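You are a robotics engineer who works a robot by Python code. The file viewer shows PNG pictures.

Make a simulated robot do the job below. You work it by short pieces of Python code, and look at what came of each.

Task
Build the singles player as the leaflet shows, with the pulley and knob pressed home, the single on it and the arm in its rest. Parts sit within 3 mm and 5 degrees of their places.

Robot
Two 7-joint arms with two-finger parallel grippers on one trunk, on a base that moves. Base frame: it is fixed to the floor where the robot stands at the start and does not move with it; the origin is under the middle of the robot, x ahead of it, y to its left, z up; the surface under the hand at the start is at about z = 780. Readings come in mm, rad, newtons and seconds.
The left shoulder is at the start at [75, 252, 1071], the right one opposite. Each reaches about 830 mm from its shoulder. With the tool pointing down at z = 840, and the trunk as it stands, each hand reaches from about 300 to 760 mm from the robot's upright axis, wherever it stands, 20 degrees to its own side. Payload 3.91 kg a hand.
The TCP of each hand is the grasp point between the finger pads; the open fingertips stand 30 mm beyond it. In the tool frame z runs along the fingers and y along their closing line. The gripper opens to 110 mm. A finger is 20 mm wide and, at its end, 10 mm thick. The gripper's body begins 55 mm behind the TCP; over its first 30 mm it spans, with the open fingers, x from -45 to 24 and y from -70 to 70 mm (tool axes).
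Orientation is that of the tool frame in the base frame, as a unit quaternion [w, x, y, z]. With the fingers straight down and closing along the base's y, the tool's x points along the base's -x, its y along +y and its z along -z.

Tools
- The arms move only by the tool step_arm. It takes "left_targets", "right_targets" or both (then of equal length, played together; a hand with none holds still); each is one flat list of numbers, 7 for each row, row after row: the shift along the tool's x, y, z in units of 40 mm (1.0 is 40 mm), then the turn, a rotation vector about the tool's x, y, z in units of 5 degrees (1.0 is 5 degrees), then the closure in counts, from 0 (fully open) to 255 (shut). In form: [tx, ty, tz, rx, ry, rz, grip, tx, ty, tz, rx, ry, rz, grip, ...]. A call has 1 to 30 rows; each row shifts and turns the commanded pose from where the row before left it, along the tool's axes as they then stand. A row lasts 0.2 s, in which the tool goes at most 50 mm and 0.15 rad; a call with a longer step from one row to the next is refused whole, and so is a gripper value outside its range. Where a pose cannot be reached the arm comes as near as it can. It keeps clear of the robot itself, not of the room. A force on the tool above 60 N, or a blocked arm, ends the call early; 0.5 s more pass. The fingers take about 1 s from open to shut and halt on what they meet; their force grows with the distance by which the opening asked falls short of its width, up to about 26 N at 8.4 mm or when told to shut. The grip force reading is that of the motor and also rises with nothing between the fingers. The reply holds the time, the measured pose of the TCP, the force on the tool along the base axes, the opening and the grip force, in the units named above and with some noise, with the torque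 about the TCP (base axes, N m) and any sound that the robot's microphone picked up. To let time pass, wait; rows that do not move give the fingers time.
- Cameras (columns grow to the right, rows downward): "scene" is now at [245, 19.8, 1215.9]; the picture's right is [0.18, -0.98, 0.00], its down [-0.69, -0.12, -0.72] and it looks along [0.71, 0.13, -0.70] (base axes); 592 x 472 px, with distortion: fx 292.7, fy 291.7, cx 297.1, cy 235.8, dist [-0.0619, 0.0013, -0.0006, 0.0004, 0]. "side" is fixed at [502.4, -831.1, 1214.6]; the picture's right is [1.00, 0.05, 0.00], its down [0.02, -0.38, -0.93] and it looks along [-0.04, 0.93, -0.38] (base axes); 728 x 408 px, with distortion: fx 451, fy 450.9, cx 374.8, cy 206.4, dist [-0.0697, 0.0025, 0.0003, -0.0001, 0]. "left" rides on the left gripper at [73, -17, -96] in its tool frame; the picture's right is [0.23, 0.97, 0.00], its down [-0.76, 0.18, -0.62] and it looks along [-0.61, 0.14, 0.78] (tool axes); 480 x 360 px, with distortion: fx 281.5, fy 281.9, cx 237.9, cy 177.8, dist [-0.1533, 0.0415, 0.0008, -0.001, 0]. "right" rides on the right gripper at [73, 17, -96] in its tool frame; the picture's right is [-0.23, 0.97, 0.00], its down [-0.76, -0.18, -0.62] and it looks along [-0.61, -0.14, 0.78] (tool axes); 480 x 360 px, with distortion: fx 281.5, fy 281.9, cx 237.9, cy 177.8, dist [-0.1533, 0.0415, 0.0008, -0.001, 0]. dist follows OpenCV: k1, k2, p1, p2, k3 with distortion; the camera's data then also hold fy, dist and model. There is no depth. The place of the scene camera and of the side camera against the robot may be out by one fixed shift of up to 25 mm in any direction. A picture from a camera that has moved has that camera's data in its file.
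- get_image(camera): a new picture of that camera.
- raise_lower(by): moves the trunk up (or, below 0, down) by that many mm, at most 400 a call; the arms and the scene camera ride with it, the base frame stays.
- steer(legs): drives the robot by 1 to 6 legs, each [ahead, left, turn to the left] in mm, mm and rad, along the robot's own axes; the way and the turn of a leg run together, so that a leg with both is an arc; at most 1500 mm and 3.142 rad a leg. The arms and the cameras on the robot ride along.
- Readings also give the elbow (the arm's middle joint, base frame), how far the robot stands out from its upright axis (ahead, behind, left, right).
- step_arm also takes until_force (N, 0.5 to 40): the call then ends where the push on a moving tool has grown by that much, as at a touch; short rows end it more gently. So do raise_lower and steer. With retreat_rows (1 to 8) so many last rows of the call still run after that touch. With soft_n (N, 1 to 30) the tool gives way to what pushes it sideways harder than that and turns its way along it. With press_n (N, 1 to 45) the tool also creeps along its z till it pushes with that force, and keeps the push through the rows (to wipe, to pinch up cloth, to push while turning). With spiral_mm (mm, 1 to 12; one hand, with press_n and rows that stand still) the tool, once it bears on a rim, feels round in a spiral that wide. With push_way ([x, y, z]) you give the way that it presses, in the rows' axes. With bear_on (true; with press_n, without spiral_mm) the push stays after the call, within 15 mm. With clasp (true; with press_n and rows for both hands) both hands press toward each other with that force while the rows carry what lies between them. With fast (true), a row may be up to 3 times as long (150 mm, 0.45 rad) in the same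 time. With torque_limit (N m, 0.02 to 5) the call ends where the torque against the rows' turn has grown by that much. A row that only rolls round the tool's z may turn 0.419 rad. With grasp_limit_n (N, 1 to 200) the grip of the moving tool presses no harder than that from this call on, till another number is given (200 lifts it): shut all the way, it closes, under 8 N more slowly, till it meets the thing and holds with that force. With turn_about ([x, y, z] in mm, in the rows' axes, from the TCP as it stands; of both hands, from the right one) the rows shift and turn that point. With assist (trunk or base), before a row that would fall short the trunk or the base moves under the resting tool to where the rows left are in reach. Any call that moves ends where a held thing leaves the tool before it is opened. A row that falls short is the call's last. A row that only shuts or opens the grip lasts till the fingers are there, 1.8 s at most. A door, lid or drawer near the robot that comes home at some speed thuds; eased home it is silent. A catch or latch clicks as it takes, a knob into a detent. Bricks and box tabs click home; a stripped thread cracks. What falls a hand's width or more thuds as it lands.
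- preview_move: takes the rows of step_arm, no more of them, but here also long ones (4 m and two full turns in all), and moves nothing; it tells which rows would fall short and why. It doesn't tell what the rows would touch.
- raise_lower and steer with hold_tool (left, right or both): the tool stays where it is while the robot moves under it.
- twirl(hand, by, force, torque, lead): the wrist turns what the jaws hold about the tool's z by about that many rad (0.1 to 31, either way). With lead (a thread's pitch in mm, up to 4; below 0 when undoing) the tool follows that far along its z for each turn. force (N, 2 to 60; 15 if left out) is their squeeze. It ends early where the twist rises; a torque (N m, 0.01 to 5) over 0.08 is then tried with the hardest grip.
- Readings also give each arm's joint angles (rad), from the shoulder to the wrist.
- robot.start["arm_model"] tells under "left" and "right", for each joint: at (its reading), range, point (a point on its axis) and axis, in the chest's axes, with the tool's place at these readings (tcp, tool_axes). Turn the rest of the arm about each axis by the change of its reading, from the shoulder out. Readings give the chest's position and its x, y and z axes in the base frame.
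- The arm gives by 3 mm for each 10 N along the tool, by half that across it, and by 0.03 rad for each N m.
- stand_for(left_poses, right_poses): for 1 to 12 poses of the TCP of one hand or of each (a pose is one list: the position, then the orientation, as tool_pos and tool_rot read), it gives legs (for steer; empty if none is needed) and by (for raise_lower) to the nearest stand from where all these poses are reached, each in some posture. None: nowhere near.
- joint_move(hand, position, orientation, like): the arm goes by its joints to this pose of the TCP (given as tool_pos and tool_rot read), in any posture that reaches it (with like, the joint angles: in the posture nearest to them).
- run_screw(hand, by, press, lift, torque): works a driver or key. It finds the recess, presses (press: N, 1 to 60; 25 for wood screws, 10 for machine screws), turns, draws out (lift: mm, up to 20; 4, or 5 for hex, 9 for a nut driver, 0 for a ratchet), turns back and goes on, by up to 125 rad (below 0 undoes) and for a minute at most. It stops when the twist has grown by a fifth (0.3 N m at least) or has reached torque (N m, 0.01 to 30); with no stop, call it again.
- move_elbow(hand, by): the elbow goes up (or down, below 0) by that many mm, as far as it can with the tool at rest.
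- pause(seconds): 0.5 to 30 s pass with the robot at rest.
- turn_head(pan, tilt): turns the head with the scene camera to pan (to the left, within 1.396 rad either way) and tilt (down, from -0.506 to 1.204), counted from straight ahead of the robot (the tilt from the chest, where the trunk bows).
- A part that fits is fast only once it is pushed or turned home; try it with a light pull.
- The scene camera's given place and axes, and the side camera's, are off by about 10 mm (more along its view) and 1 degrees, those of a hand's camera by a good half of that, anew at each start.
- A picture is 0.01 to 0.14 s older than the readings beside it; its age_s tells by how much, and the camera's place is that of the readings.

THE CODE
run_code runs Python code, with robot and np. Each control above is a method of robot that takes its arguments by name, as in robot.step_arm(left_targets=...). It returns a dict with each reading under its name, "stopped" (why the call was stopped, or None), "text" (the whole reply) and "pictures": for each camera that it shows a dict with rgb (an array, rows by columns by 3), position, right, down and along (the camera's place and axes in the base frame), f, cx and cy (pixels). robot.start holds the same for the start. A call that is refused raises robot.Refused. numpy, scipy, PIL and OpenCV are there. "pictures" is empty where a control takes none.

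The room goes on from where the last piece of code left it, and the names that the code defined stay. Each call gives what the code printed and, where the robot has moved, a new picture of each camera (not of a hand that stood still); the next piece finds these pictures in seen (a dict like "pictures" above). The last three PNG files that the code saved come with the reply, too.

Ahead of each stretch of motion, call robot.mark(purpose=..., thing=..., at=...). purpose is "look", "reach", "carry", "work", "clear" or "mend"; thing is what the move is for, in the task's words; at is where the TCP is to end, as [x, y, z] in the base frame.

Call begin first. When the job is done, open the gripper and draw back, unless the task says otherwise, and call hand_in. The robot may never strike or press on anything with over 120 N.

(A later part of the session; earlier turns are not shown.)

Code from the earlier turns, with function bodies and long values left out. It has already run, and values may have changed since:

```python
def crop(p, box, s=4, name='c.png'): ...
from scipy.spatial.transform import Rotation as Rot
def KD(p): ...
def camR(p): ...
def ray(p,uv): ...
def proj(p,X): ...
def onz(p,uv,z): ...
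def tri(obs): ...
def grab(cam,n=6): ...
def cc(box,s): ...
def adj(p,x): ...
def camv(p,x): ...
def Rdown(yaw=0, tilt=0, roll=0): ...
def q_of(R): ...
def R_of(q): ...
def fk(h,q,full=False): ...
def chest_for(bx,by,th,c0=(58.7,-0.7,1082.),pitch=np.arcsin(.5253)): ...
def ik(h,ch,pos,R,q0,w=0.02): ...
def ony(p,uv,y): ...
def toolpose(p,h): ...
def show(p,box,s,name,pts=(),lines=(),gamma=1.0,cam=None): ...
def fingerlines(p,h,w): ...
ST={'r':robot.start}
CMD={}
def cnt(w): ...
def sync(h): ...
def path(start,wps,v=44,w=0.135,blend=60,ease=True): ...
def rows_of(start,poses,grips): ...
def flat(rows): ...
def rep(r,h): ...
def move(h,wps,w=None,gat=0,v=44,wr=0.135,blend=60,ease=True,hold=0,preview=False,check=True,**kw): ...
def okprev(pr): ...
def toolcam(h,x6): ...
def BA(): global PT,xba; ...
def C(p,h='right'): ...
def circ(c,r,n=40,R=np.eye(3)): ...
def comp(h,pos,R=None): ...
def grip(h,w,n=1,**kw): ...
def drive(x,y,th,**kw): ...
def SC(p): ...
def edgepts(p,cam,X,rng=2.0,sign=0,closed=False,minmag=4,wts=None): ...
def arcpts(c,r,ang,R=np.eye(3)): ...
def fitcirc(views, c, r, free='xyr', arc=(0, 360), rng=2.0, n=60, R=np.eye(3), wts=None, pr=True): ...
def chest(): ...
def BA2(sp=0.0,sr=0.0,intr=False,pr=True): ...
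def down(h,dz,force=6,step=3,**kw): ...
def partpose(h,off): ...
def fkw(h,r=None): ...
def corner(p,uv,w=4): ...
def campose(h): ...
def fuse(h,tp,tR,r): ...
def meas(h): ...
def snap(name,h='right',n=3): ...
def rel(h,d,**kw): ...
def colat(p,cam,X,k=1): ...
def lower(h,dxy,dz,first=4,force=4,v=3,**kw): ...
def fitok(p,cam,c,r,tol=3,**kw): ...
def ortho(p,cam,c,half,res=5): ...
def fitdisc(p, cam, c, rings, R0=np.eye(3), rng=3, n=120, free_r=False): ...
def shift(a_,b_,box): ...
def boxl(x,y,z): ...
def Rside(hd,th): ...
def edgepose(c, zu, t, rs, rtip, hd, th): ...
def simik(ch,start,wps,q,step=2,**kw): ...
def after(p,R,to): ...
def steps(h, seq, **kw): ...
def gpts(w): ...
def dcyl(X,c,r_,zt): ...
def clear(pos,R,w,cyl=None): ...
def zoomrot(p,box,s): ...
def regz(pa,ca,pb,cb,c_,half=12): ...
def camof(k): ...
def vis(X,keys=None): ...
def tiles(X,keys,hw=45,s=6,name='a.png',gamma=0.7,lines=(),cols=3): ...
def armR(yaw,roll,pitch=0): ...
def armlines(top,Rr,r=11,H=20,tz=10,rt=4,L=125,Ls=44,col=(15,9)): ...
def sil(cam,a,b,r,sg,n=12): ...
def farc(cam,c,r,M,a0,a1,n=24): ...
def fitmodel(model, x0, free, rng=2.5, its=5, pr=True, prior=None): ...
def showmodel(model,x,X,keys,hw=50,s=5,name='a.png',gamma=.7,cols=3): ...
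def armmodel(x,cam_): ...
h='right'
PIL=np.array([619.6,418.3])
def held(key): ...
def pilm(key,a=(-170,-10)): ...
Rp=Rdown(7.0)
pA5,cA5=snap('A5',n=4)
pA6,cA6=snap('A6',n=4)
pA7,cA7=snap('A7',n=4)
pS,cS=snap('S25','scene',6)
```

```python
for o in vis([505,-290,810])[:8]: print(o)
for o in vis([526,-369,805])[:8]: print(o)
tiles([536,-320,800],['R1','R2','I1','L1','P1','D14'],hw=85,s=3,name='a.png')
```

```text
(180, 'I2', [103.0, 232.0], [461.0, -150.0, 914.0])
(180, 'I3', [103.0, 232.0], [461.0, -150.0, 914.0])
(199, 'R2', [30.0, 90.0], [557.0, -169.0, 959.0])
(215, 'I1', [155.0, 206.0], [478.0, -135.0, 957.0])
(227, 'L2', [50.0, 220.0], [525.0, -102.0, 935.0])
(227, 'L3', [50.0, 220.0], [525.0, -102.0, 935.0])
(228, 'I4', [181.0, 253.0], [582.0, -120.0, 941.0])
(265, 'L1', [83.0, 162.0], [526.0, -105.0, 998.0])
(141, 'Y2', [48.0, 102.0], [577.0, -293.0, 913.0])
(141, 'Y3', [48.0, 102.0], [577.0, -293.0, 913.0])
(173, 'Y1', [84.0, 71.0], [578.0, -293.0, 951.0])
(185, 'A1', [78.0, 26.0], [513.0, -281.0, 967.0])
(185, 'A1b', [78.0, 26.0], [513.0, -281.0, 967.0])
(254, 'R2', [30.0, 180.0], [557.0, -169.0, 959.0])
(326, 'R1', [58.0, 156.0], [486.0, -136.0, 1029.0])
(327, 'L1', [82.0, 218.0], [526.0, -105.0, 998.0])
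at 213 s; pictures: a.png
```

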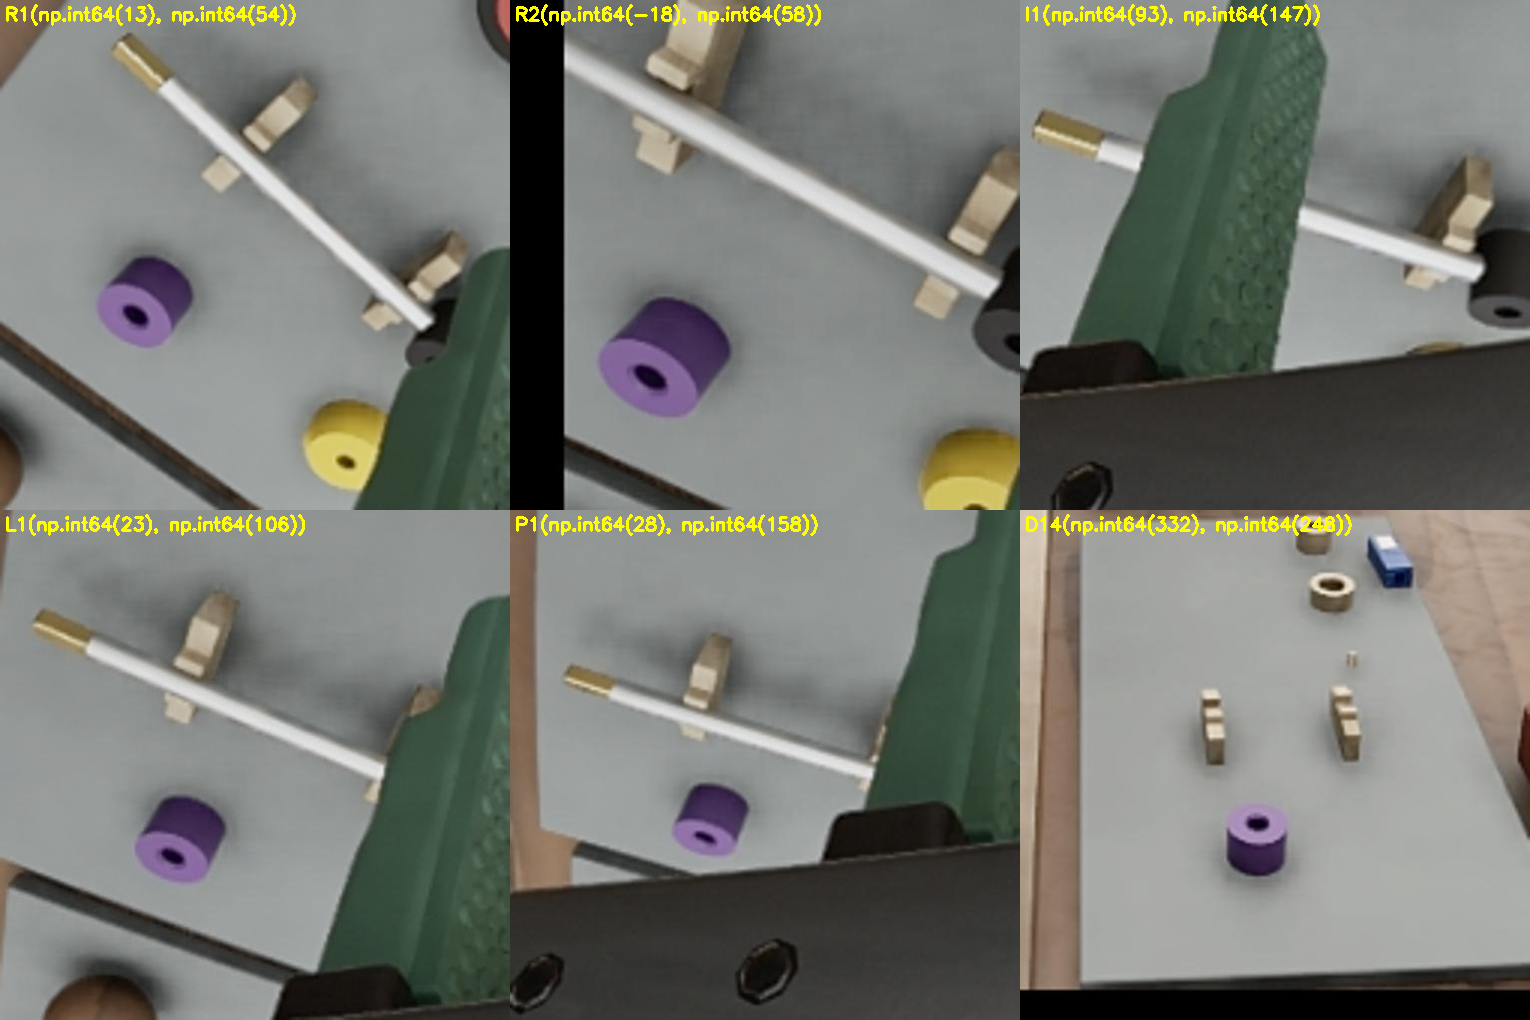

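```python
f=cc((150,40),7)
print('cradle A1b',[onz(camof('A1b'),f(*uv),806.5).round(1) for uv in [(412,288),(437,367),(880,176),(893,265)]])
f2=cc((332,248),3); print('cradles side',[onz(camof('D14'),f2(u-1020,v-510),790).round(1) for u,v in [(1215,764),(1351,760),(1256,874)]])
g_=cc((-18,58),3)
print('prong',tri([(camof('R2'),g_(673-510,70)),(camof('L1'),cc((23,106),3)(190,668-510)),(camof('R1'),cc((13,54),3)(257,140)),(camof('D14'),f2(1211-1020,695-510))]))
print('prong2',tri([(camof('R2'),g_(970-510,240)),(camof('A1b'),f(738,275)),(camof('I1'),cc((93,147),3)(1459-1020,243))]))
def dbox(X,c,hs,yaw):
    Y=np.abs(Rot.from_euler('z',-yaw,degrees=True).apply(X-c))-hs
    return (np.linalg.norm(np.maximum(Y,0),axis=1)+np.minimum(Y.max(1),0)).min()
def gp2(w):
    B=[((-23,23),(-59,59),(-55,-110)),((-45,-23),(-30,30),(-55,-110)),((55,92),(0,36),(-85,-128)),((-34,34),(-34,34),(-110,-150)),((-48,48),(-48,48),(-150,-235))]
    for s_ in (-1,1): B+=[((-10,10),(s_*w/2,s_*(w/2+10)),(30,8)),((-10,10),(s_*w/2,s_*(w/2+16)),(8,-55))]
    return np.vstack([np.array(np.meshgrid(*[np.linspace(*a_,15) for a_ in b_])).reshape(3,-1).T for b_ in B])
WC=np.array([526.4,-369.3,799.3]); ch=chest(); q0=np.array(ST['r']['right_joints']) if 'right_joints' in ST['r'] else None
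print([k for k in ST['r'] if 'right' in k])
CR=[(569,-284.5),(505,-290.5)]
def crad(pos,R,w=44):
    X=pos+R.apply(gp2(w)); return [round(min(dbox(X,np.array([*c,798]),np.array([4,20,8.5]),5),dbox(X,np.array([*c,808]),np.array([4,9.5,7]),5)),1) for c in CR],round(X[:,2].min(),1)
qq=np.array([1.883,1.66,-1.541,1.276,1.916,-1.431,-0.227])
for al in(-45,-50,-55):
    q=qq
    for hd in (20,45,70,85,100,120,140,160):
        R_=Rdown(hd,al); pos=WC-R_.apply([-6.3,0,24]); q,er,mar,el=ik('right',ch,pos,R_,q)
        print(al,hd,pos,crad(pos,R_),q,round(er,1),round(mar,2),el)
```

```text
cradle A1b [array([ 568.3, -303.8,  806.5]), array([ 575.5, -303. ,  806.5]), array([ 564.1, -264.4,  806.5]), array([ 571.7, -263.8,  806.5])]
cradles side [array([ 508.2, -306. ,  790. ]), array([ 573.2, -299.1,  790. ]), array([ 526.5, -379.4,  790. ])]
prong (array([ 506.06, -281.68,  812.17]), [array([-1.9,  0.5]), array([ 0.7, -0.8]), array([-0.3, -0.2]), array([0.5, 0. ])])
prong2 (array([ 570.08, -276.83,  810.27]), [array([-0.7,  0. ]), array([0.1, 0.8]), array([ 0. , -0.5])])
['right_tool_pos', 'right_tool_rot', 'right_ft_force', 'right_ft_torque', 'right_width', 'right_grip_force', 'right_joint angles', 'right_elbow', "right joints allow a turn about the tool's z of"]
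-45 20 [ 538.16 -365.02  820.73] ([np.float64(28.4), np.float64(24.1)], np.float64(792.4)) [ 2.26  1.33 -2.25  0.93  1.56 -1.85 -0.52] 0.0 0.16 [ 389.27 -236.28 1067.88]
-45 45 [ 535.25 -360.45  820.73] ([np.float64(12.8), np.float64(19.9)], np.float64(792.4)) [ 2.38  1.5  -2.23  1.33  1.21 -1.81 -0.65] 0.0 0.19 [ 342.7  -263.53 1067.26]
-45 70 [ 530.68 -357.54  820.73] ([np.float64(12.9), np.float64(22.4)], np.float64(792.4)) [ 2.31  1.68 -2.1   1.65  0.91 -1.74 -0.88] 0.0 0.27 [ 289.8  -283.29 1056.58]
-45 85 [ 527.49 -356.83  820.73] ([np.float64(12.9), np.float64(12.8)], np.float64(792.4)) [ 2.29  1.79 -2.06  1.8   0.76 -1.63 -1.05] 0.0 0.37 [ 254.12 -291.17 1051.85]
-45 100 [ 524.23 -356.97  820.73] ([np.float64(26.5), np.float64(12.8)], np.float64(792.4)) [ 2.2   1.9  -1.99  1.92  0.65 -1.47 -1.23] 0.0 0.54 [ 217.38 -295.54 1054.47]
-45 120 [ 520.14 -358.46  820.73] ([np.float64(33.5), np.float64(12.8)], np.float64(792.4)) [ 2.01  2.02 -1.89  2.    0.57 -1.14 -1.43] 0.0 0.51 [ 174.39 -295.8  1076.76]
-45 140 [ 516.81 -361.26  820.73] ([np.float64(37.5), np.float64(23.1)], np.float64(792.4)) [ 1.7   2.11 -1.76  2.    0.52 -0.69 -1.54] 0.0 0.46 [ 157.8  -289.86 1126.79]
-45 160 [ 514.64 -365.02  820.73] ([np.float64(42.4), np.float64(20.1)], np.float64(792.4)) [ 1.51  2.15 -1.73  1.9   0.45 -0.24 -1.66] 0.0 0.42 [ 159.06 -283.19 1158.59]
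-50 20 [ 539.87 -364.4   819.55] ([np.float64(22.3), np.float64(24.1)], np.float64(792.6)) [ 2.18  1.26 -2.26  0.84  1.58 -1.88 -0.55] 0.0 0.13 [ 407.52 -222.36 1061.43]
-50 45 [ 536.54 -359.16  819.55] ([np.float64(5.4), np.float64(18.4)], np.float64(792.6)) [ 2.33  1.45 -2.24  1.3   1.21 -1.84 -0.63] 0.0 0.17 [ 357.81 -255.78 1067.99]
-50 70 [ 531.3  -355.83  819.55] ([np.float64(5.4), np.float64(20.1)], np.float64(792.6)) [ 1.91  1.63 -1.77  1.65  0.89 -1.75 -0.82] 0.0 0.26 [ 304.53 -279.03 1064.96]
-50 85 [ 527.65 -355.02  819.55] ([np.float64(5.6), np.float64(5.4)], np.float64(792.6)) [ 1.87  1.73 -1.76  1.81  0.75 -1.62 -0.94] 0.0 0.39 [ 272.33 -288.22 1073.35]
-50 100 [ 523.91 -355.18  819.55] ([np.float64(22.3), np.float64(5.4)], np.float64(792.6)) [ 1.78  1.84 -1.73  1.94  0.62 -1.43 -1.05] 0.0 0.57 [ 239.62 -293.66 1088.31]
-50 120 [ 519.23 -356.89  819.55] ([np.float64(31.6), np.float64(5.4)], np.float64(792.6)) [ 1.59  1.97 -1.67  2.03  0.46 -1.08 -1.14] 0.0 0.48 [ 204.44 -292.83 1122.97]
-50 140 [ 515.42 -360.09  819.55] ([np.float64(37.5), np.float64(20.6)], np.float64(792.6)) [ 1.49  2.09 -1.71  2.03  0.23 -0.68 -1.18] 0.0 0.48 [ 178.1  -286.79 1151.16]
-50 160 [ 512.93 -364.4   819.55] ([np.float64(42.5), np.float64(18.2)], np.float64(792.6)) [ 1.52  2.15 -1.79  1.92 -0.11 -0.27 -1.13] 0.0 0.42 [ 156.47 -283.47 1156.29]
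-55 20 [ 541.48 -363.81  818.23] ([np.float64(16.2), np.float64(24.2)], np.float64(792.8)) [ 2.1   1.19 -2.27  0.74  1.6  -1.91 -0.6 ] 0.0 0.1 [ 424.64 -206.82 1050.9 ]
-55 45 [ 537.75 -357.95  818.23] ([np.float64(-2.1), np.float64(17.0)], np.float64(792.8)) [ 2.28  1.39 -2.25  1.26  1.21 -1.86 -0.62] 0.0 0.14 [ 372.59 -247.21 1066.96]
-55 70 [ 531.89 -354.22  818.23] ([np.float64(-2.1), np.float64(15.9)], np.float64(792.8)) [ 2.03  1.59 -1.92  1.64  0.84 -1.8  -0.79] 0.0 0.21 [ 315.05 -275.14 1060.73]
-55 85 [ 527.8  -353.31  818.23] ([np.float64(0.7), np.float64(0.0)], np.float64(792.8)) [ 2.01  1.7  -1.92  1.82  0.67 -1.69 -0.9 ] 0.0 0.32 [ 279.45 -286.4  1064.73]
-55 100 [ 523.61 -353.5   818.23] ([np.float64(15.9), np.float64(-2.1)], np.float64(792.8)) [ 1.93  1.82 -1.89  1.95  0.51 -1.51 -1.02] 0.0 0.5 [ 241.68 -293.74 1074.02]
-55 120 [ 518.38 -355.4   818.23] ([np.float64(28.7), np.float64(-1.1)], np.float64(792.8)) [ 1.79  1.97 -1.85  2.05  0.32 -1.17 -1.13] 0.0 0.46 [ 195.13 -295.64 1098.72]
-55 140 [ 514.11 -358.99  818.23] ([np.float64(37.5), np.float64(15.9)], np.float64(792.8)) [ 1.64  2.09 -1.83  2.05  0.08 -0.75 -1.14] 0.0 0.47 [ 164.85 -289.98 1130.7 ]
-55 160 [ 511.32 -363.81  818.23] ([np.float64(42.5), np.float64(16.2)], np.float64(792.8)) [ 1.67  2.17 -1.9   1.94 -0.32 -0.32 -1.02] 0.0 0.4 [ 139.01 -285.38 1135.89]
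at 213 s; pictures: none, as the robot has not moved
```

```python
robot.mark(purpose='clear',thing='tone arm',at=[620,417,960])
r=steps(h,[([0,0,1.5],30),([0,0,2.5],42),([0,0,5],44),([0,0,16],44),([0,0,36],44),([0,0,52],44)])
pA8,cA8=snap('A8',n=5); pS,cS=snap('S26','scene',8); pD,cD=snap('D15','side',8)
crop(pA8,(160,0,340,200),5,'a.png')
crop(pS,(220,140,300,250),9,'b.png')
crop(pD,(385,110,475,170),12,'c.png')
```

```text
t=214.5 pos [617.78 417.49 962.81] rd [-0.28  0.61  0.69] cmd-err [-2.04 -0.99  1.44] rot-err [-0.09 -0.1  -0.18] F [-0.1, 0.6, 0.5] T [0.03, 0.0, -0.02] w 44.9 gf 0.0 
   q [2.176, 0.105, -1.395, 1.141, 1.543, -1.758, 1.216] elbow [517.6, 130.3, 1095.6] stopped: None ["right joints allow a turn about the tool's z of: [1.745, -4.189]"]
at 215 s; pictures: scene, right, side, a.png, b.png, c.png
```

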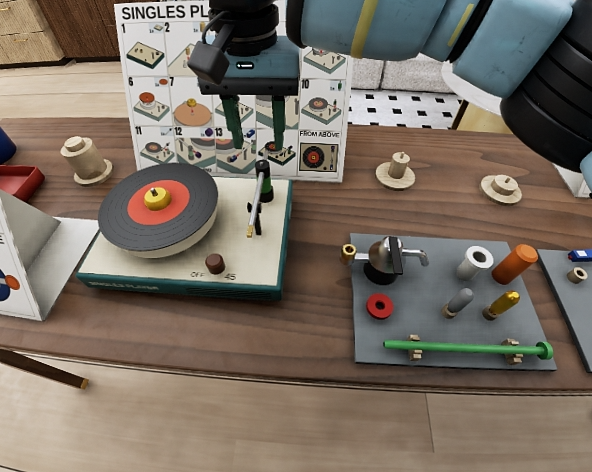

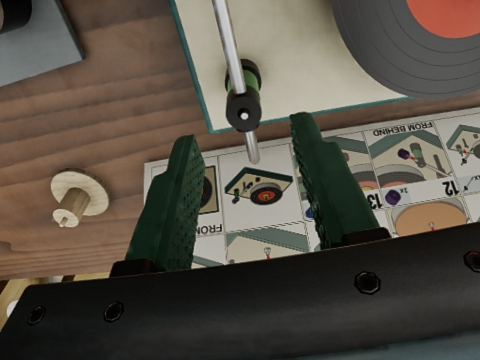

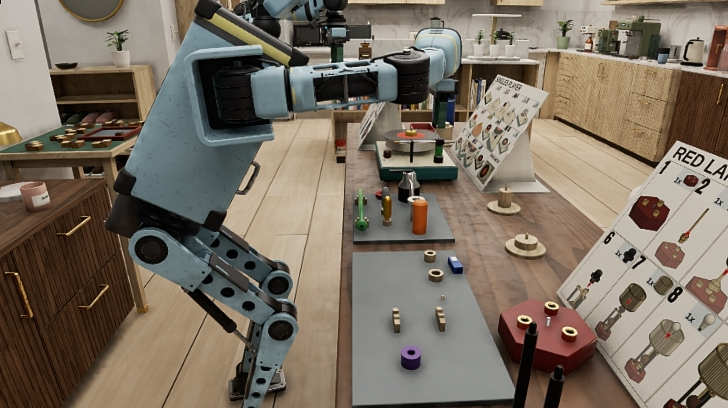

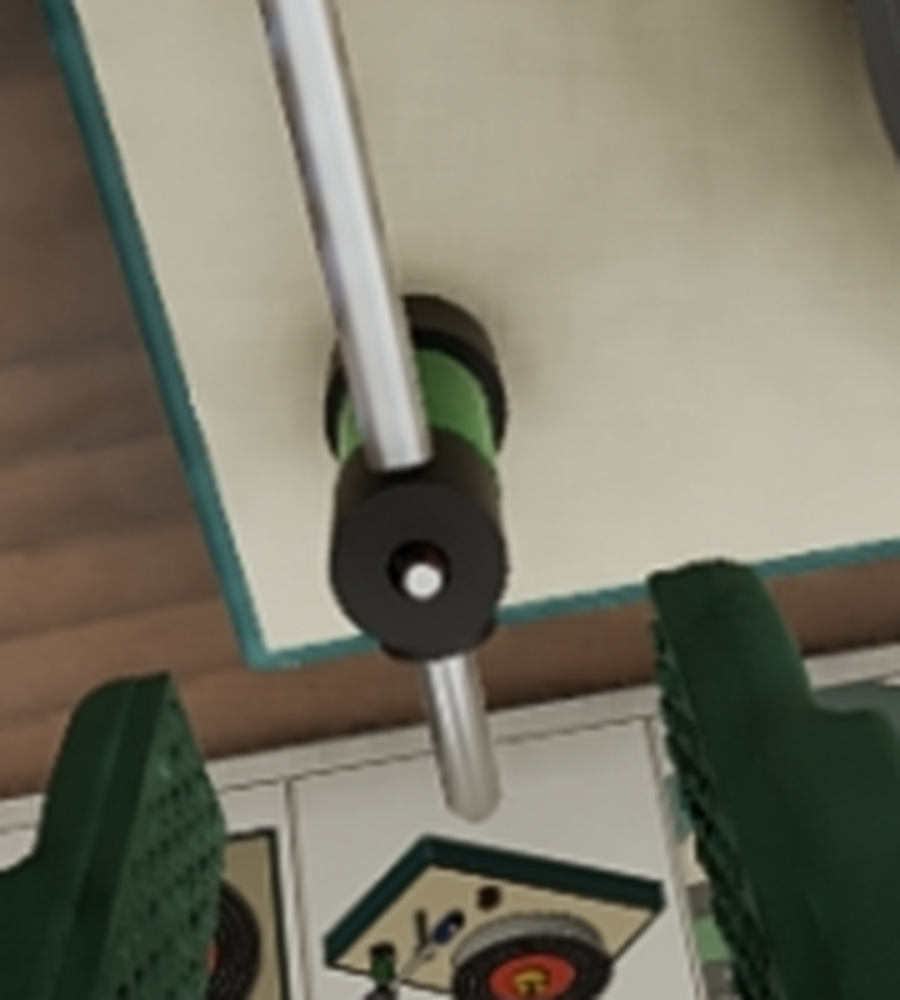

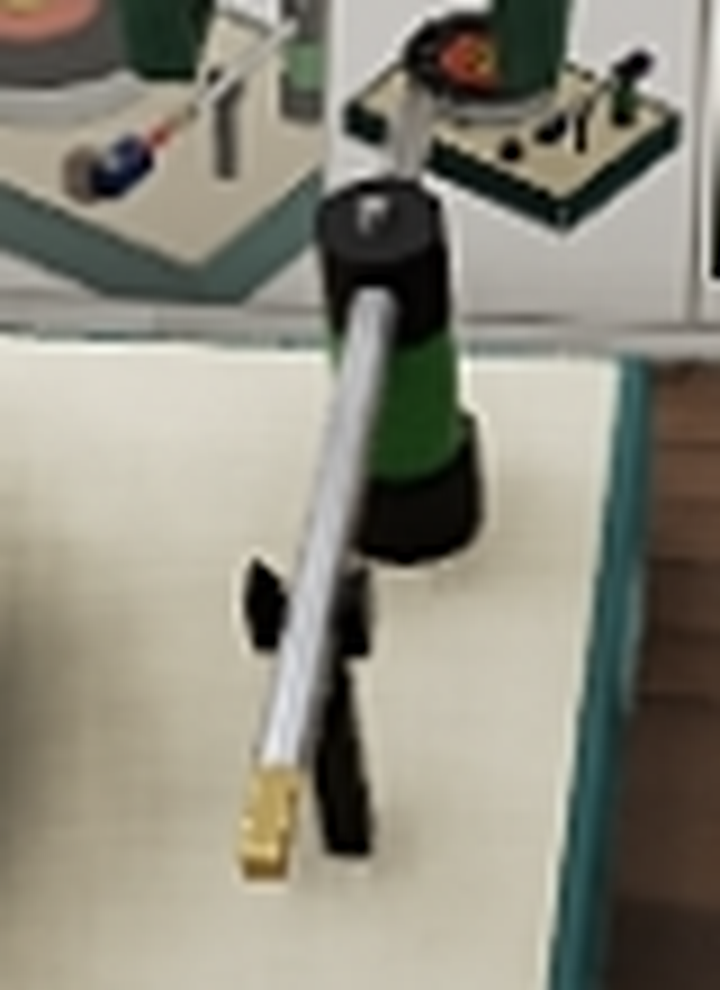

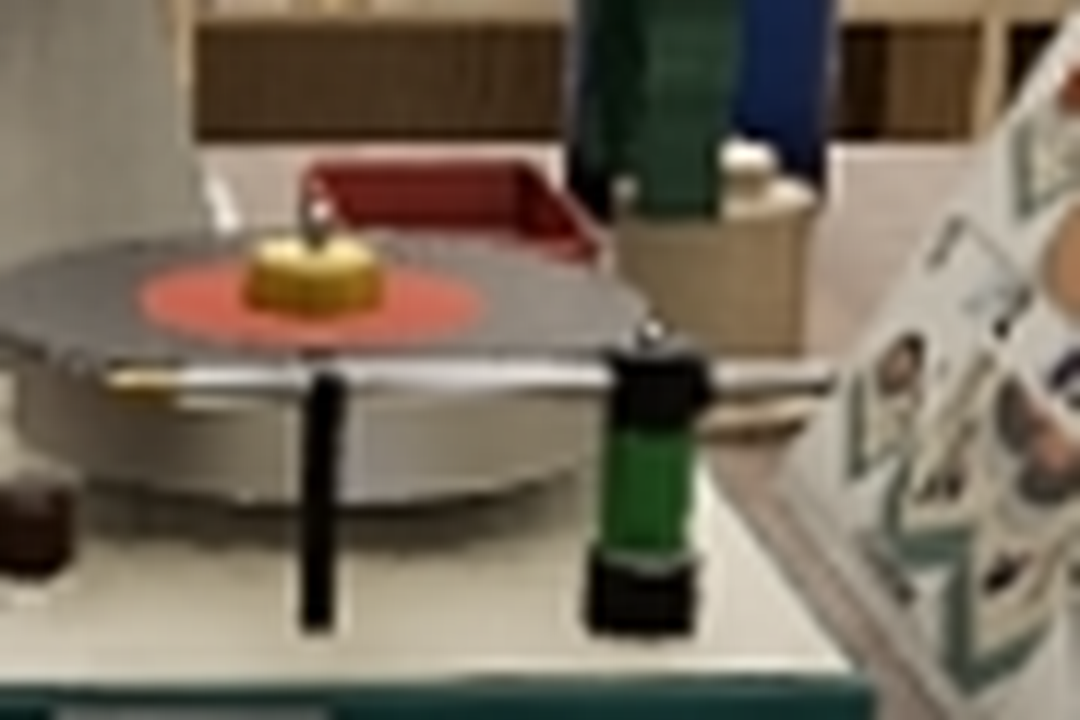

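```python
hubt=fitcirc([(pA8,cA8,(-110,130))],[619.8,417.8,898.2],11,'xyr',rng=2.5)
f=cc((160,0),5)
print('stub tip',onz(cA8,f(474,812),888.4),'stub root',onz(cA8,f(447,662),888.4),'tube',onz(cA8,f(297,2),888.4),onz(cA8,f(395,440),888.4))
# weight size from close views
def wmod(x,cam_):
    o=[]; t=np.array([x['x'],x['y'],x['z']]); b=np.array([x['x'],x['y'],x['zb']])
    for k in ['Y2','Y1','A1b','R2']:
        cam=cam_(k); o+=[(k,farc(cam,t,x['r'],np.eye(3),0,350,40)),(k,farc(cam,b,x['r'],np.eye(3),-70,70))]
    return o
xw=fitmodel(wmod,dict(x=526.4,y=-369.3,z=808.5,zb=790,r=13),['x','y','z','zb','r'])
showmodel(wmod,xw,[526.4,-369.3,803],['Y2','Y1','A1b','R2'],hw=45,s=6,cols=2)
Rw=Rdown(88,-50); Gw=WC-Rw.apply([-6.3,0,24]); print(Gw,crad(Gw,Rw))
q0=np.array(ST['r']['right_joint angles'])
wps=[([615,300,975],Rdown(12,-5)),([560,-200,960],Rdown(70,-40)),(Gw+[0,0,90],Rw),(Gw+[0,0,35],Rw)]
q1=simik(ch,CMD[h],wps,q0,step=3)
move(h,wps,w=46,preview=True)
Rb=Rdown(6,40); U=np.array([np.cos(np.radians(5.9)),np.sin(np.radians(5.9)),0]); HC=np.array([hubt[0],hubt[1],888.4])
Pb=HC+U*60-Rb.apply([-6.3,0,24]); print(Pb)
wps2=[(Gw+[0,0,70],Rw),([565,-200,960],Rdown(70,-35)),([640,250,975],Rdown(15,28)),(Pb+[0,0,60],Rb),(Pb,Rb),(Pb-U*36,Rb)]
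q2=simik(ch,(Gw,Rw),wps2,q1,step=3)
```

```text
circle [619.47 417.44 898.2   10.91] n 53 med 0.19
stub tip [663.63 421.7  888.4 ] stub root [638.46 419.75 888.4 ] tube [557.38 410.75 888.4 ] [606.85 415.95 888.4 ]
{'x': 525.26, 'y': -371.31, 'z': 807.43, 'zb': 789.4, 'r': 13.01} n 204 med 0.2
[ 526.9  -354.97  819.55] ([np.float64(7.8), np.float64(5.4)], np.float64(792.6))
[619.11 401.24 963.36] [ 2.23  0.16 -1.49  1.19  1.65 -1.7   1.2 ] 0.0 0.3 [ 521.09  112.59 1111.64]
[612.37 280.32 973.44] [ 2.35  0.49 -1.65  1.5   1.86 -1.68  1.06] 0.0 0.32 [ 522.63   -0.35 1141.63]
[598.59 150.81 970.52] [ 2.58  0.73 -1.97  1.69  2.01 -1.7   0.67] 0.0 0.3 [ 489.76  -84.8  1180.11]
[584.35  21.37 966.64] [ 2.74  0.96 -2.19  1.82  1.91 -1.84  0.26] 0.0 0.17 [ 446.93 -157.57 1180.49]
[ 570.11 -108.08  962.76] [ 2.92  1.21 -2.4   1.88  1.63 -2.01 -0.21] 0.0 0.0 [ 392.43 -221.49 1154.92]
[ 552.15 -235.82  947.78] [ 2.97  1.47 -2.49  1.81  1.14 -2.01 -0.78] 37.7 0.0 [ 344.49 -261.82 1096.29]
[ 527.88 -350.39  897.03] [ 1.28  1.86 -1.1   1.92  0.89 -1.61 -1.  ] 0.0 0.39 [ 258.16 -285.36 1134.46]
[ 526.9  -354.97  854.55] [ 1.24  1.82 -1.17  1.88  0.85 -1.54 -0.93] 0.0 0.46 [ 270.3  -285.   1121.95] END
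21 rows; right hand would fall short: row 14, 15, 16, 17, 18 (row 14: joint 1, 6 at its end (1 is at the shoulder); short by 39.0 mm and 0.087 rad; another posture of the arm reaches the last pose; with assist the robot looks for a place from which the rows are in reach)
[659.01 421.49 902.74]
[ 526.9  -354.97  836.6 ] [ 1.2   1.79 -1.18  1.86  0.83 -1.51 -0.89] 0.0 0.49 [ 277.27 -284.16 1116.3 ]
[ 543.28 -288.35  919.84] [ 1.02  1.8  -0.69  1.92  1.11 -1.8  -0.88] 0.0 0.21 [ 289.63 -277.94 1134.03]
[ 569.48 -171.36  959.42] [ 0.3   2.06  0.03  1.89  1.67 -1.67 -0.51] 0.0 0.34 [ 348.57 -222.55 1219.02]
[590.33 -47.99 965.07] [ 0.13  2.17  0.3   1.94  1.89 -1.46 -0.06] 0.0 0.39 [ 377.6  -189.3  1240.09]
[610.96  75.78 969.19] [-0.07  2.26  0.61  1.99  1.88 -1.24  0.46] 0.0 0.31 [ 413.97 -153.98 1241.21]
[631.57 199.56 973.28] [-0.45  2.35  1.09  1.98  1.56 -1.23  1.08] 0.0 0.22 [ 471.81 -106.76 1198.64]
[648.33 325.17 969.62] [-0.89  2.57  1.57  1.87  1.12 -1.45  1.41] 17.6 0.0 [ 523.6   -25.83 1111.67]
[657.55 421.34 918.02] [-1.07  2.57  1.57  1.9   0.8  -1.23  1.54] 92.3 0.0 [ 525.7   -25.18 1059.2 ]
[623.2  417.79 902.74] [-1.1   2.57  1.57  1.98  0.77 -1.28  1.6 ] 89.7 0.0 [ 525.04  -25.39 1048.63] END
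at 215 s; pictures: scene, side, a.png
```

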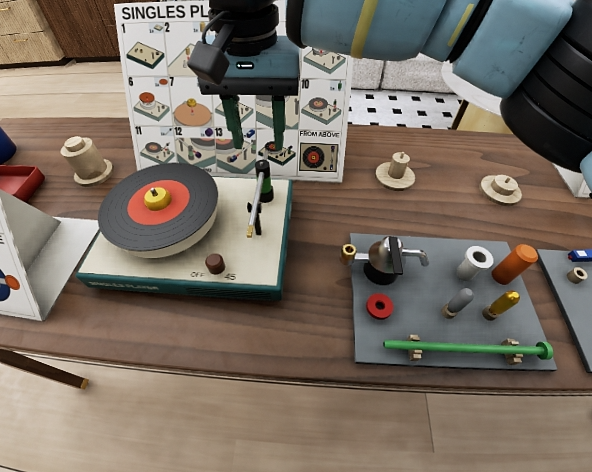

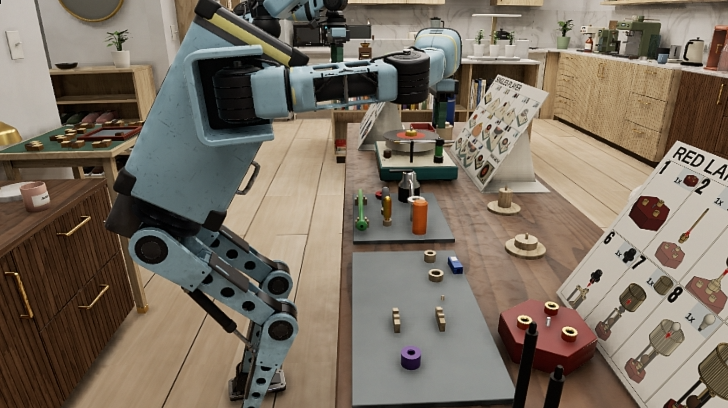

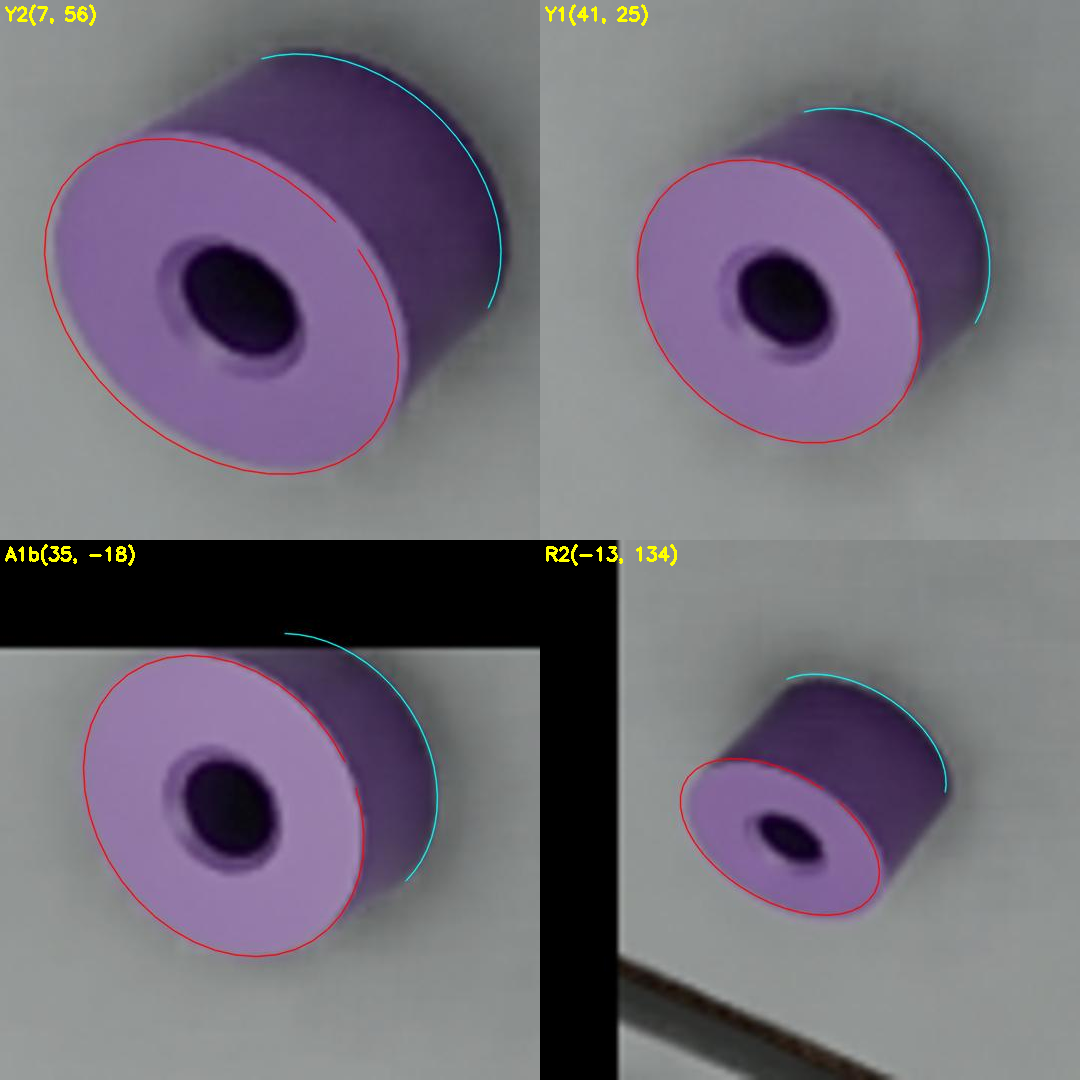

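```python
WC=np.array([525.3,-371.2,798.8]); WOFF=np.array([-6.0,0,24.5])
Rw=Rdown(92,-50); Gw=WC-Rw.apply(WOFF); print(Gw,crad(Gw,Rw))
Pb=HC+U*60-Rb.apply(WOFF)
wps=[([608,250,965],Rdown(20,5)),([560,-140,925],Rdown(72,-5)),(Gw+[0,0,75],Rw),(Gw+[0,0,32],Rw)]
q1=simik(ch,CMD[h],wps,q0,step=3)
move(h,wps,w=46,preview=True)
wps2=[(Gw+[0,0,65],Rw),([560,-140,925],Rdown(72,-5)),([640,250,970],Rdown(20,32)),(Pb+[0,0,60],Rb),(Pb,Rb),(Pb-U*36,Rb)]
q2=simik(ch,(Gw,Rw),wps2,q1,step=3)
move(h,wps+[(Gw,Rw)]+wps2,w=46,preview=True)
OBS={'rod':((635,-474),40,940),'lampbase':((700,-317),60,835),'ball':((530,-480),25,840),'head':((560,230),65,875),'or':((545,40),45,875),'hub':((620,418),50,903),'tube':((540,410),50,893)}
for pp,RR in path(CMD[h],wps)[::2]: print(pp.round(),clear(pp,RR,46,OBS))
```

```text
[ 524.78 -356.3   819.14] ([np.float64(13.6), np.float64(5.0)], np.float64(792.2))
[618.64 401.76 961.73] [ 2.22  0.16 -1.48  1.21  1.62 -1.7   1.2 ] 0.0 0.31 [ 521.78  110.59 1109.67]
[610.29 284.67 963.93] [ 2.25  0.55 -1.51  1.67  1.63 -1.65  1.12] 0.0 0.35 [ 524.89  -16.93 1114.26]
[596.91 159.93 955.76] [ 2.26  0.91 -1.52  1.93  1.66 -1.66  0.76] 0.0 0.34 [ 484.67 -130.76 1105.33]
[581.63  35.72 943.02] [ 2.32  1.25 -1.62  2.04  1.68 -1.68  0.24] 0.0 0.32 [ 412.35 -217.39 1098.46]
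[566.33 -88.48 930.27] [ 2.41  1.54 -1.72  2.02  1.61 -1.75 -0.37] 0.0 0.25 [ 331.67 -268.57 1079.87]
[ 550.7  -197.1   916.85] [ 2.16  1.69 -1.52  1.97  1.37 -1.84 -0.8 ] 0.0 0.17 [ 285.45 -284.93 1074.16]
[ 534.82 -294.66  902.94] [ 1.69  1.81 -1.28  1.97  1.04 -1.73 -1.03] 0.0 0.28 [ 253.73 -290.65 1102.05]
[ 524.78 -356.3   865.12] [ 1.54  1.84 -1.39  1.93  0.78 -1.56 -1.03] 0.0 0.45 [ 248.38 -290.61 1110.94]
[ 524.78 -356.3   851.14] [ 1.5   1.83 -1.4   1.91  0.77 -1.53 -0.99] 0.0 0.48 [ 254.26 -289.8  1109.61] END
23 rows; every row is in reach
[ 524.78 -356.3   836.2 ] [ 1.47  1.81 -1.41  1.9   0.76 -1.5  -0.96] 0.0 0.5 [ 260.45 -289.01 1106.5 ]
[ 533.85 -300.57  894.65] [ 1.57  1.82 -1.22  1.97  1.03 -1.68 -1.01] 0.0 0.33 [ 254.69 -289.6  1110.71]
[ 550.  -201.4  913.4] [ 1.47  1.73 -0.93  1.97  1.42 -1.72 -0.79] 0.0 0.28 [ 282.71 -284.04 1105.45]
[569.76 -92.51 930.44] [ 1.48  1.58 -0.79  2.02  1.6  -1.7  -0.41] 0.0 0.31 [ 321.54 -272.82 1079.22]
[595.28  32.01 944.85] [ 1.67  1.3  -0.86  2.11  1.49 -1.68  0.19] 0.0 0.32 [ 394.06 -231.09 1041.67]
[620.83 156.53 959.22] [ 1.82  0.98 -1.    2.11  1.25 -1.67  0.73] 0.0 0.34 [ 468.4  -152.77 1026.  ]
[643.24 282.02 968.27] [ 1.99  0.63 -1.24  1.95  1.   -1.65  1.19] 0.0 0.36 [ 520.17  -45.41 1044.03]
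[657.39 407.64 955.8 ] [ 2.15  0.24 -1.52  1.58  0.9  -1.59  1.51] 0.0 0.42 [ 528.09   86.8  1083.9 ]
[623.11 417.78 903.31] [ 2.06  0.21 -1.57  1.66  0.81 -1.61  1.63] 0.0 0.4 [ 525.91   97.32 1052.97]
[623.11 417.78 903.31] [ 2.06  0.21 -1.57  1.66  0.81 -1.61  1.63] 0.0 0.4 [ 525.91   97.32 1052.97] END
45 rows; every row is in reach
[619. 402. 962.] {'rod': 778.2, 'lampbase': 630.5, 'ball': 817.4, 'head': 100.4, 'or': 294.8, 'hub': 28.6, 'tube': 42.2, 'leaf': 141.9, 'zmin': 931.6}
[613. 326. 963.] {'rod': 701.8, 'lampbase': 558.4, 'ball': 742.8, 'head': 60.3, 'or': 224.1, 'hub': 31.7, 'tube': 48.9, 'leaf': 149.9, 'zmin': 932.8}
[607. 243. 963.] {'rod': 617.6, 'lampbase': 480.0, 'ball': 660.8, 'head': 57.1, 'or': 148.4, 'hub': 95.6, 'tube': 104.5, 'leaf': 187.1, 'zmin': 932.1}
[597. 160. 956.] {'rod': 536.4, 'lampbase': 403.9, 'ball': 582.5, 'head': 49.8, 'or': 80.2, 'hub': 177.9, 'tube': 175.0, 'leaf': None, 'zmin': 924.8}
[587.  77. 947.] {'rod': 457.8, 'lampbase': 326.5, 'ball': 506.9, 'head': 71.3, 'or': 42.1, 'hub': 257.1, 'tube': 249.3, 'leaf': None, 'zmin': 916.5}
[577.  -6. 939.] {'rod': 381.7, 'lampbase': 252.2, 'ball': 421.2, 'head': 148.0, 'or': 32.9, 'hub': 334.9, 'tube': 326.0, 'leaf': None, 'zmin': 907.9}
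[566. -88. 930.] {'rod': 296.5, 'lampbase': 183.2, 'ball': 340.7, 'head': 226.7, 'or': 67.2, 'hub': 413.0, 'tube': 404.4, 'leaf': None, 'zmin': 899.4}
[ 556. -165.  921.] {'rod': 232.3, 'lampbase': 127.9, 'ball': 277.1, 'head': 286.5, 'or': 138.0, 'hub': 482.6, 'tube': 470.9, 'leaf': None, 'zmin': 889.6}
[ 545. -230.  912.] {'rod': 185.9, 'lampbase': 96.0, 'ball': 209.2, 'head': 325.2, 'or': 172.5, 'hub': 505.8, 'tube': 493.2, 'leaf': None, 'zmin': 879.6}
[ 535. -295.  903.] {'rod': 125.9, 'lampbase': 82.2, 'ball': 142.6, 'head': 335.9, 'or': 199.4, 'hub': 511.7, 'tube': 501.9, 'leaf': None, 'zmin': 872.1}
[ 527. -345.  889.] {'rod': 84.9, 'lampbase': 87.3, 'ball': 90.4, 'head': 324.4, 'or': 181.5, 'hub': 513.4, 'tube': 505.8, 'leaf': None, 'zmin': 861.8}
[ 525. -356.  851.] {'rod': 77.5, 'lampbase': 68.8, 'ball': 72.0, 'head': 321.9, 'or': 166.2, 'hub': 518.3, 'tube': 509.6, 'leaf': None, 'zmin': 824.2}
at 215 s; pictures: scene, side
```

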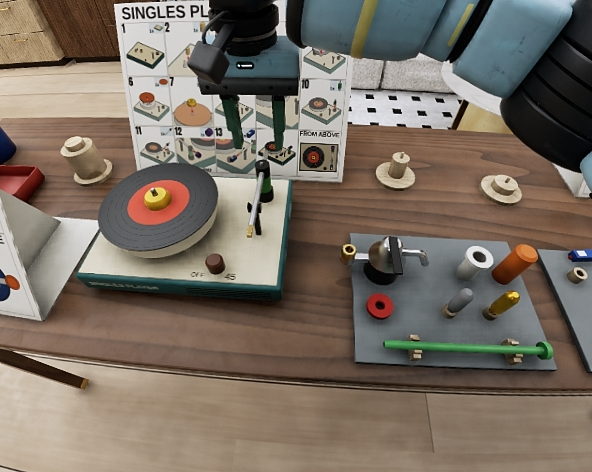

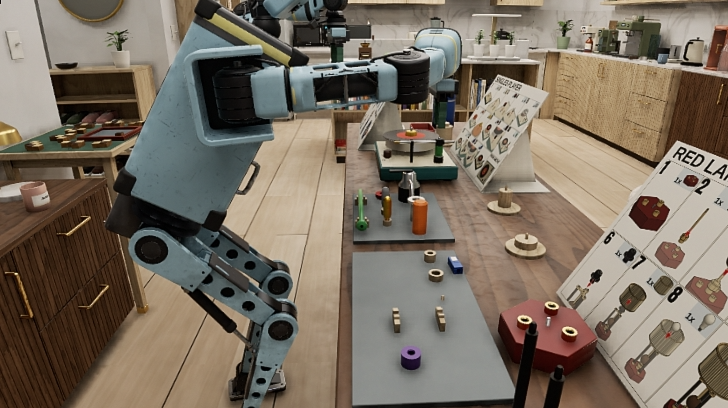

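```python
wps=[([608,250,967],Rdown(20,5)),([562,-140,932],Rdown(72,-3)),(Gw+[0,0,75],Rw),(Gw+[0,0,30],Rw)]
robot.mark(purpose='reach',thing='counterweight',at=Gw.round(1).tolist())
r=move(h,wps,w=46)
pW1,cW1=snap('W1',n=4); pD,cD=snap('D16','side',6)
show(pW1,(100,0,420,280),4,'a.png',lines=[circ([*WC[:2],807.6],13),circ([*WC[:2],789.6],13)],gamma=.8,cam=cW1)
crop(pD,(330,200,510,390),6,'b.png')
```

```text
t=219.5 pos [ 523.03 -358.27  845.31] rd [ 0.87  0.07 -0.11] cmd-err [-1.75 -1.97 -3.83] rot-err [ 0.04 -0.24 -0.24] F [0.2, -0.5, -0.4] T [-0.01, -0.03, 0.0] w 44.9 gf 0.0 
   q [1.737, 1.824, -1.599, 1.908, 0.726, -1.557, -1.028] elbow [248.4, -291.0, 1094.0] stopped: None ["right joints allow a turn about the tool's z of: [4.189, -2.094]"]
at 220 s; pictures: scene, right, side, a.png, b.png
```

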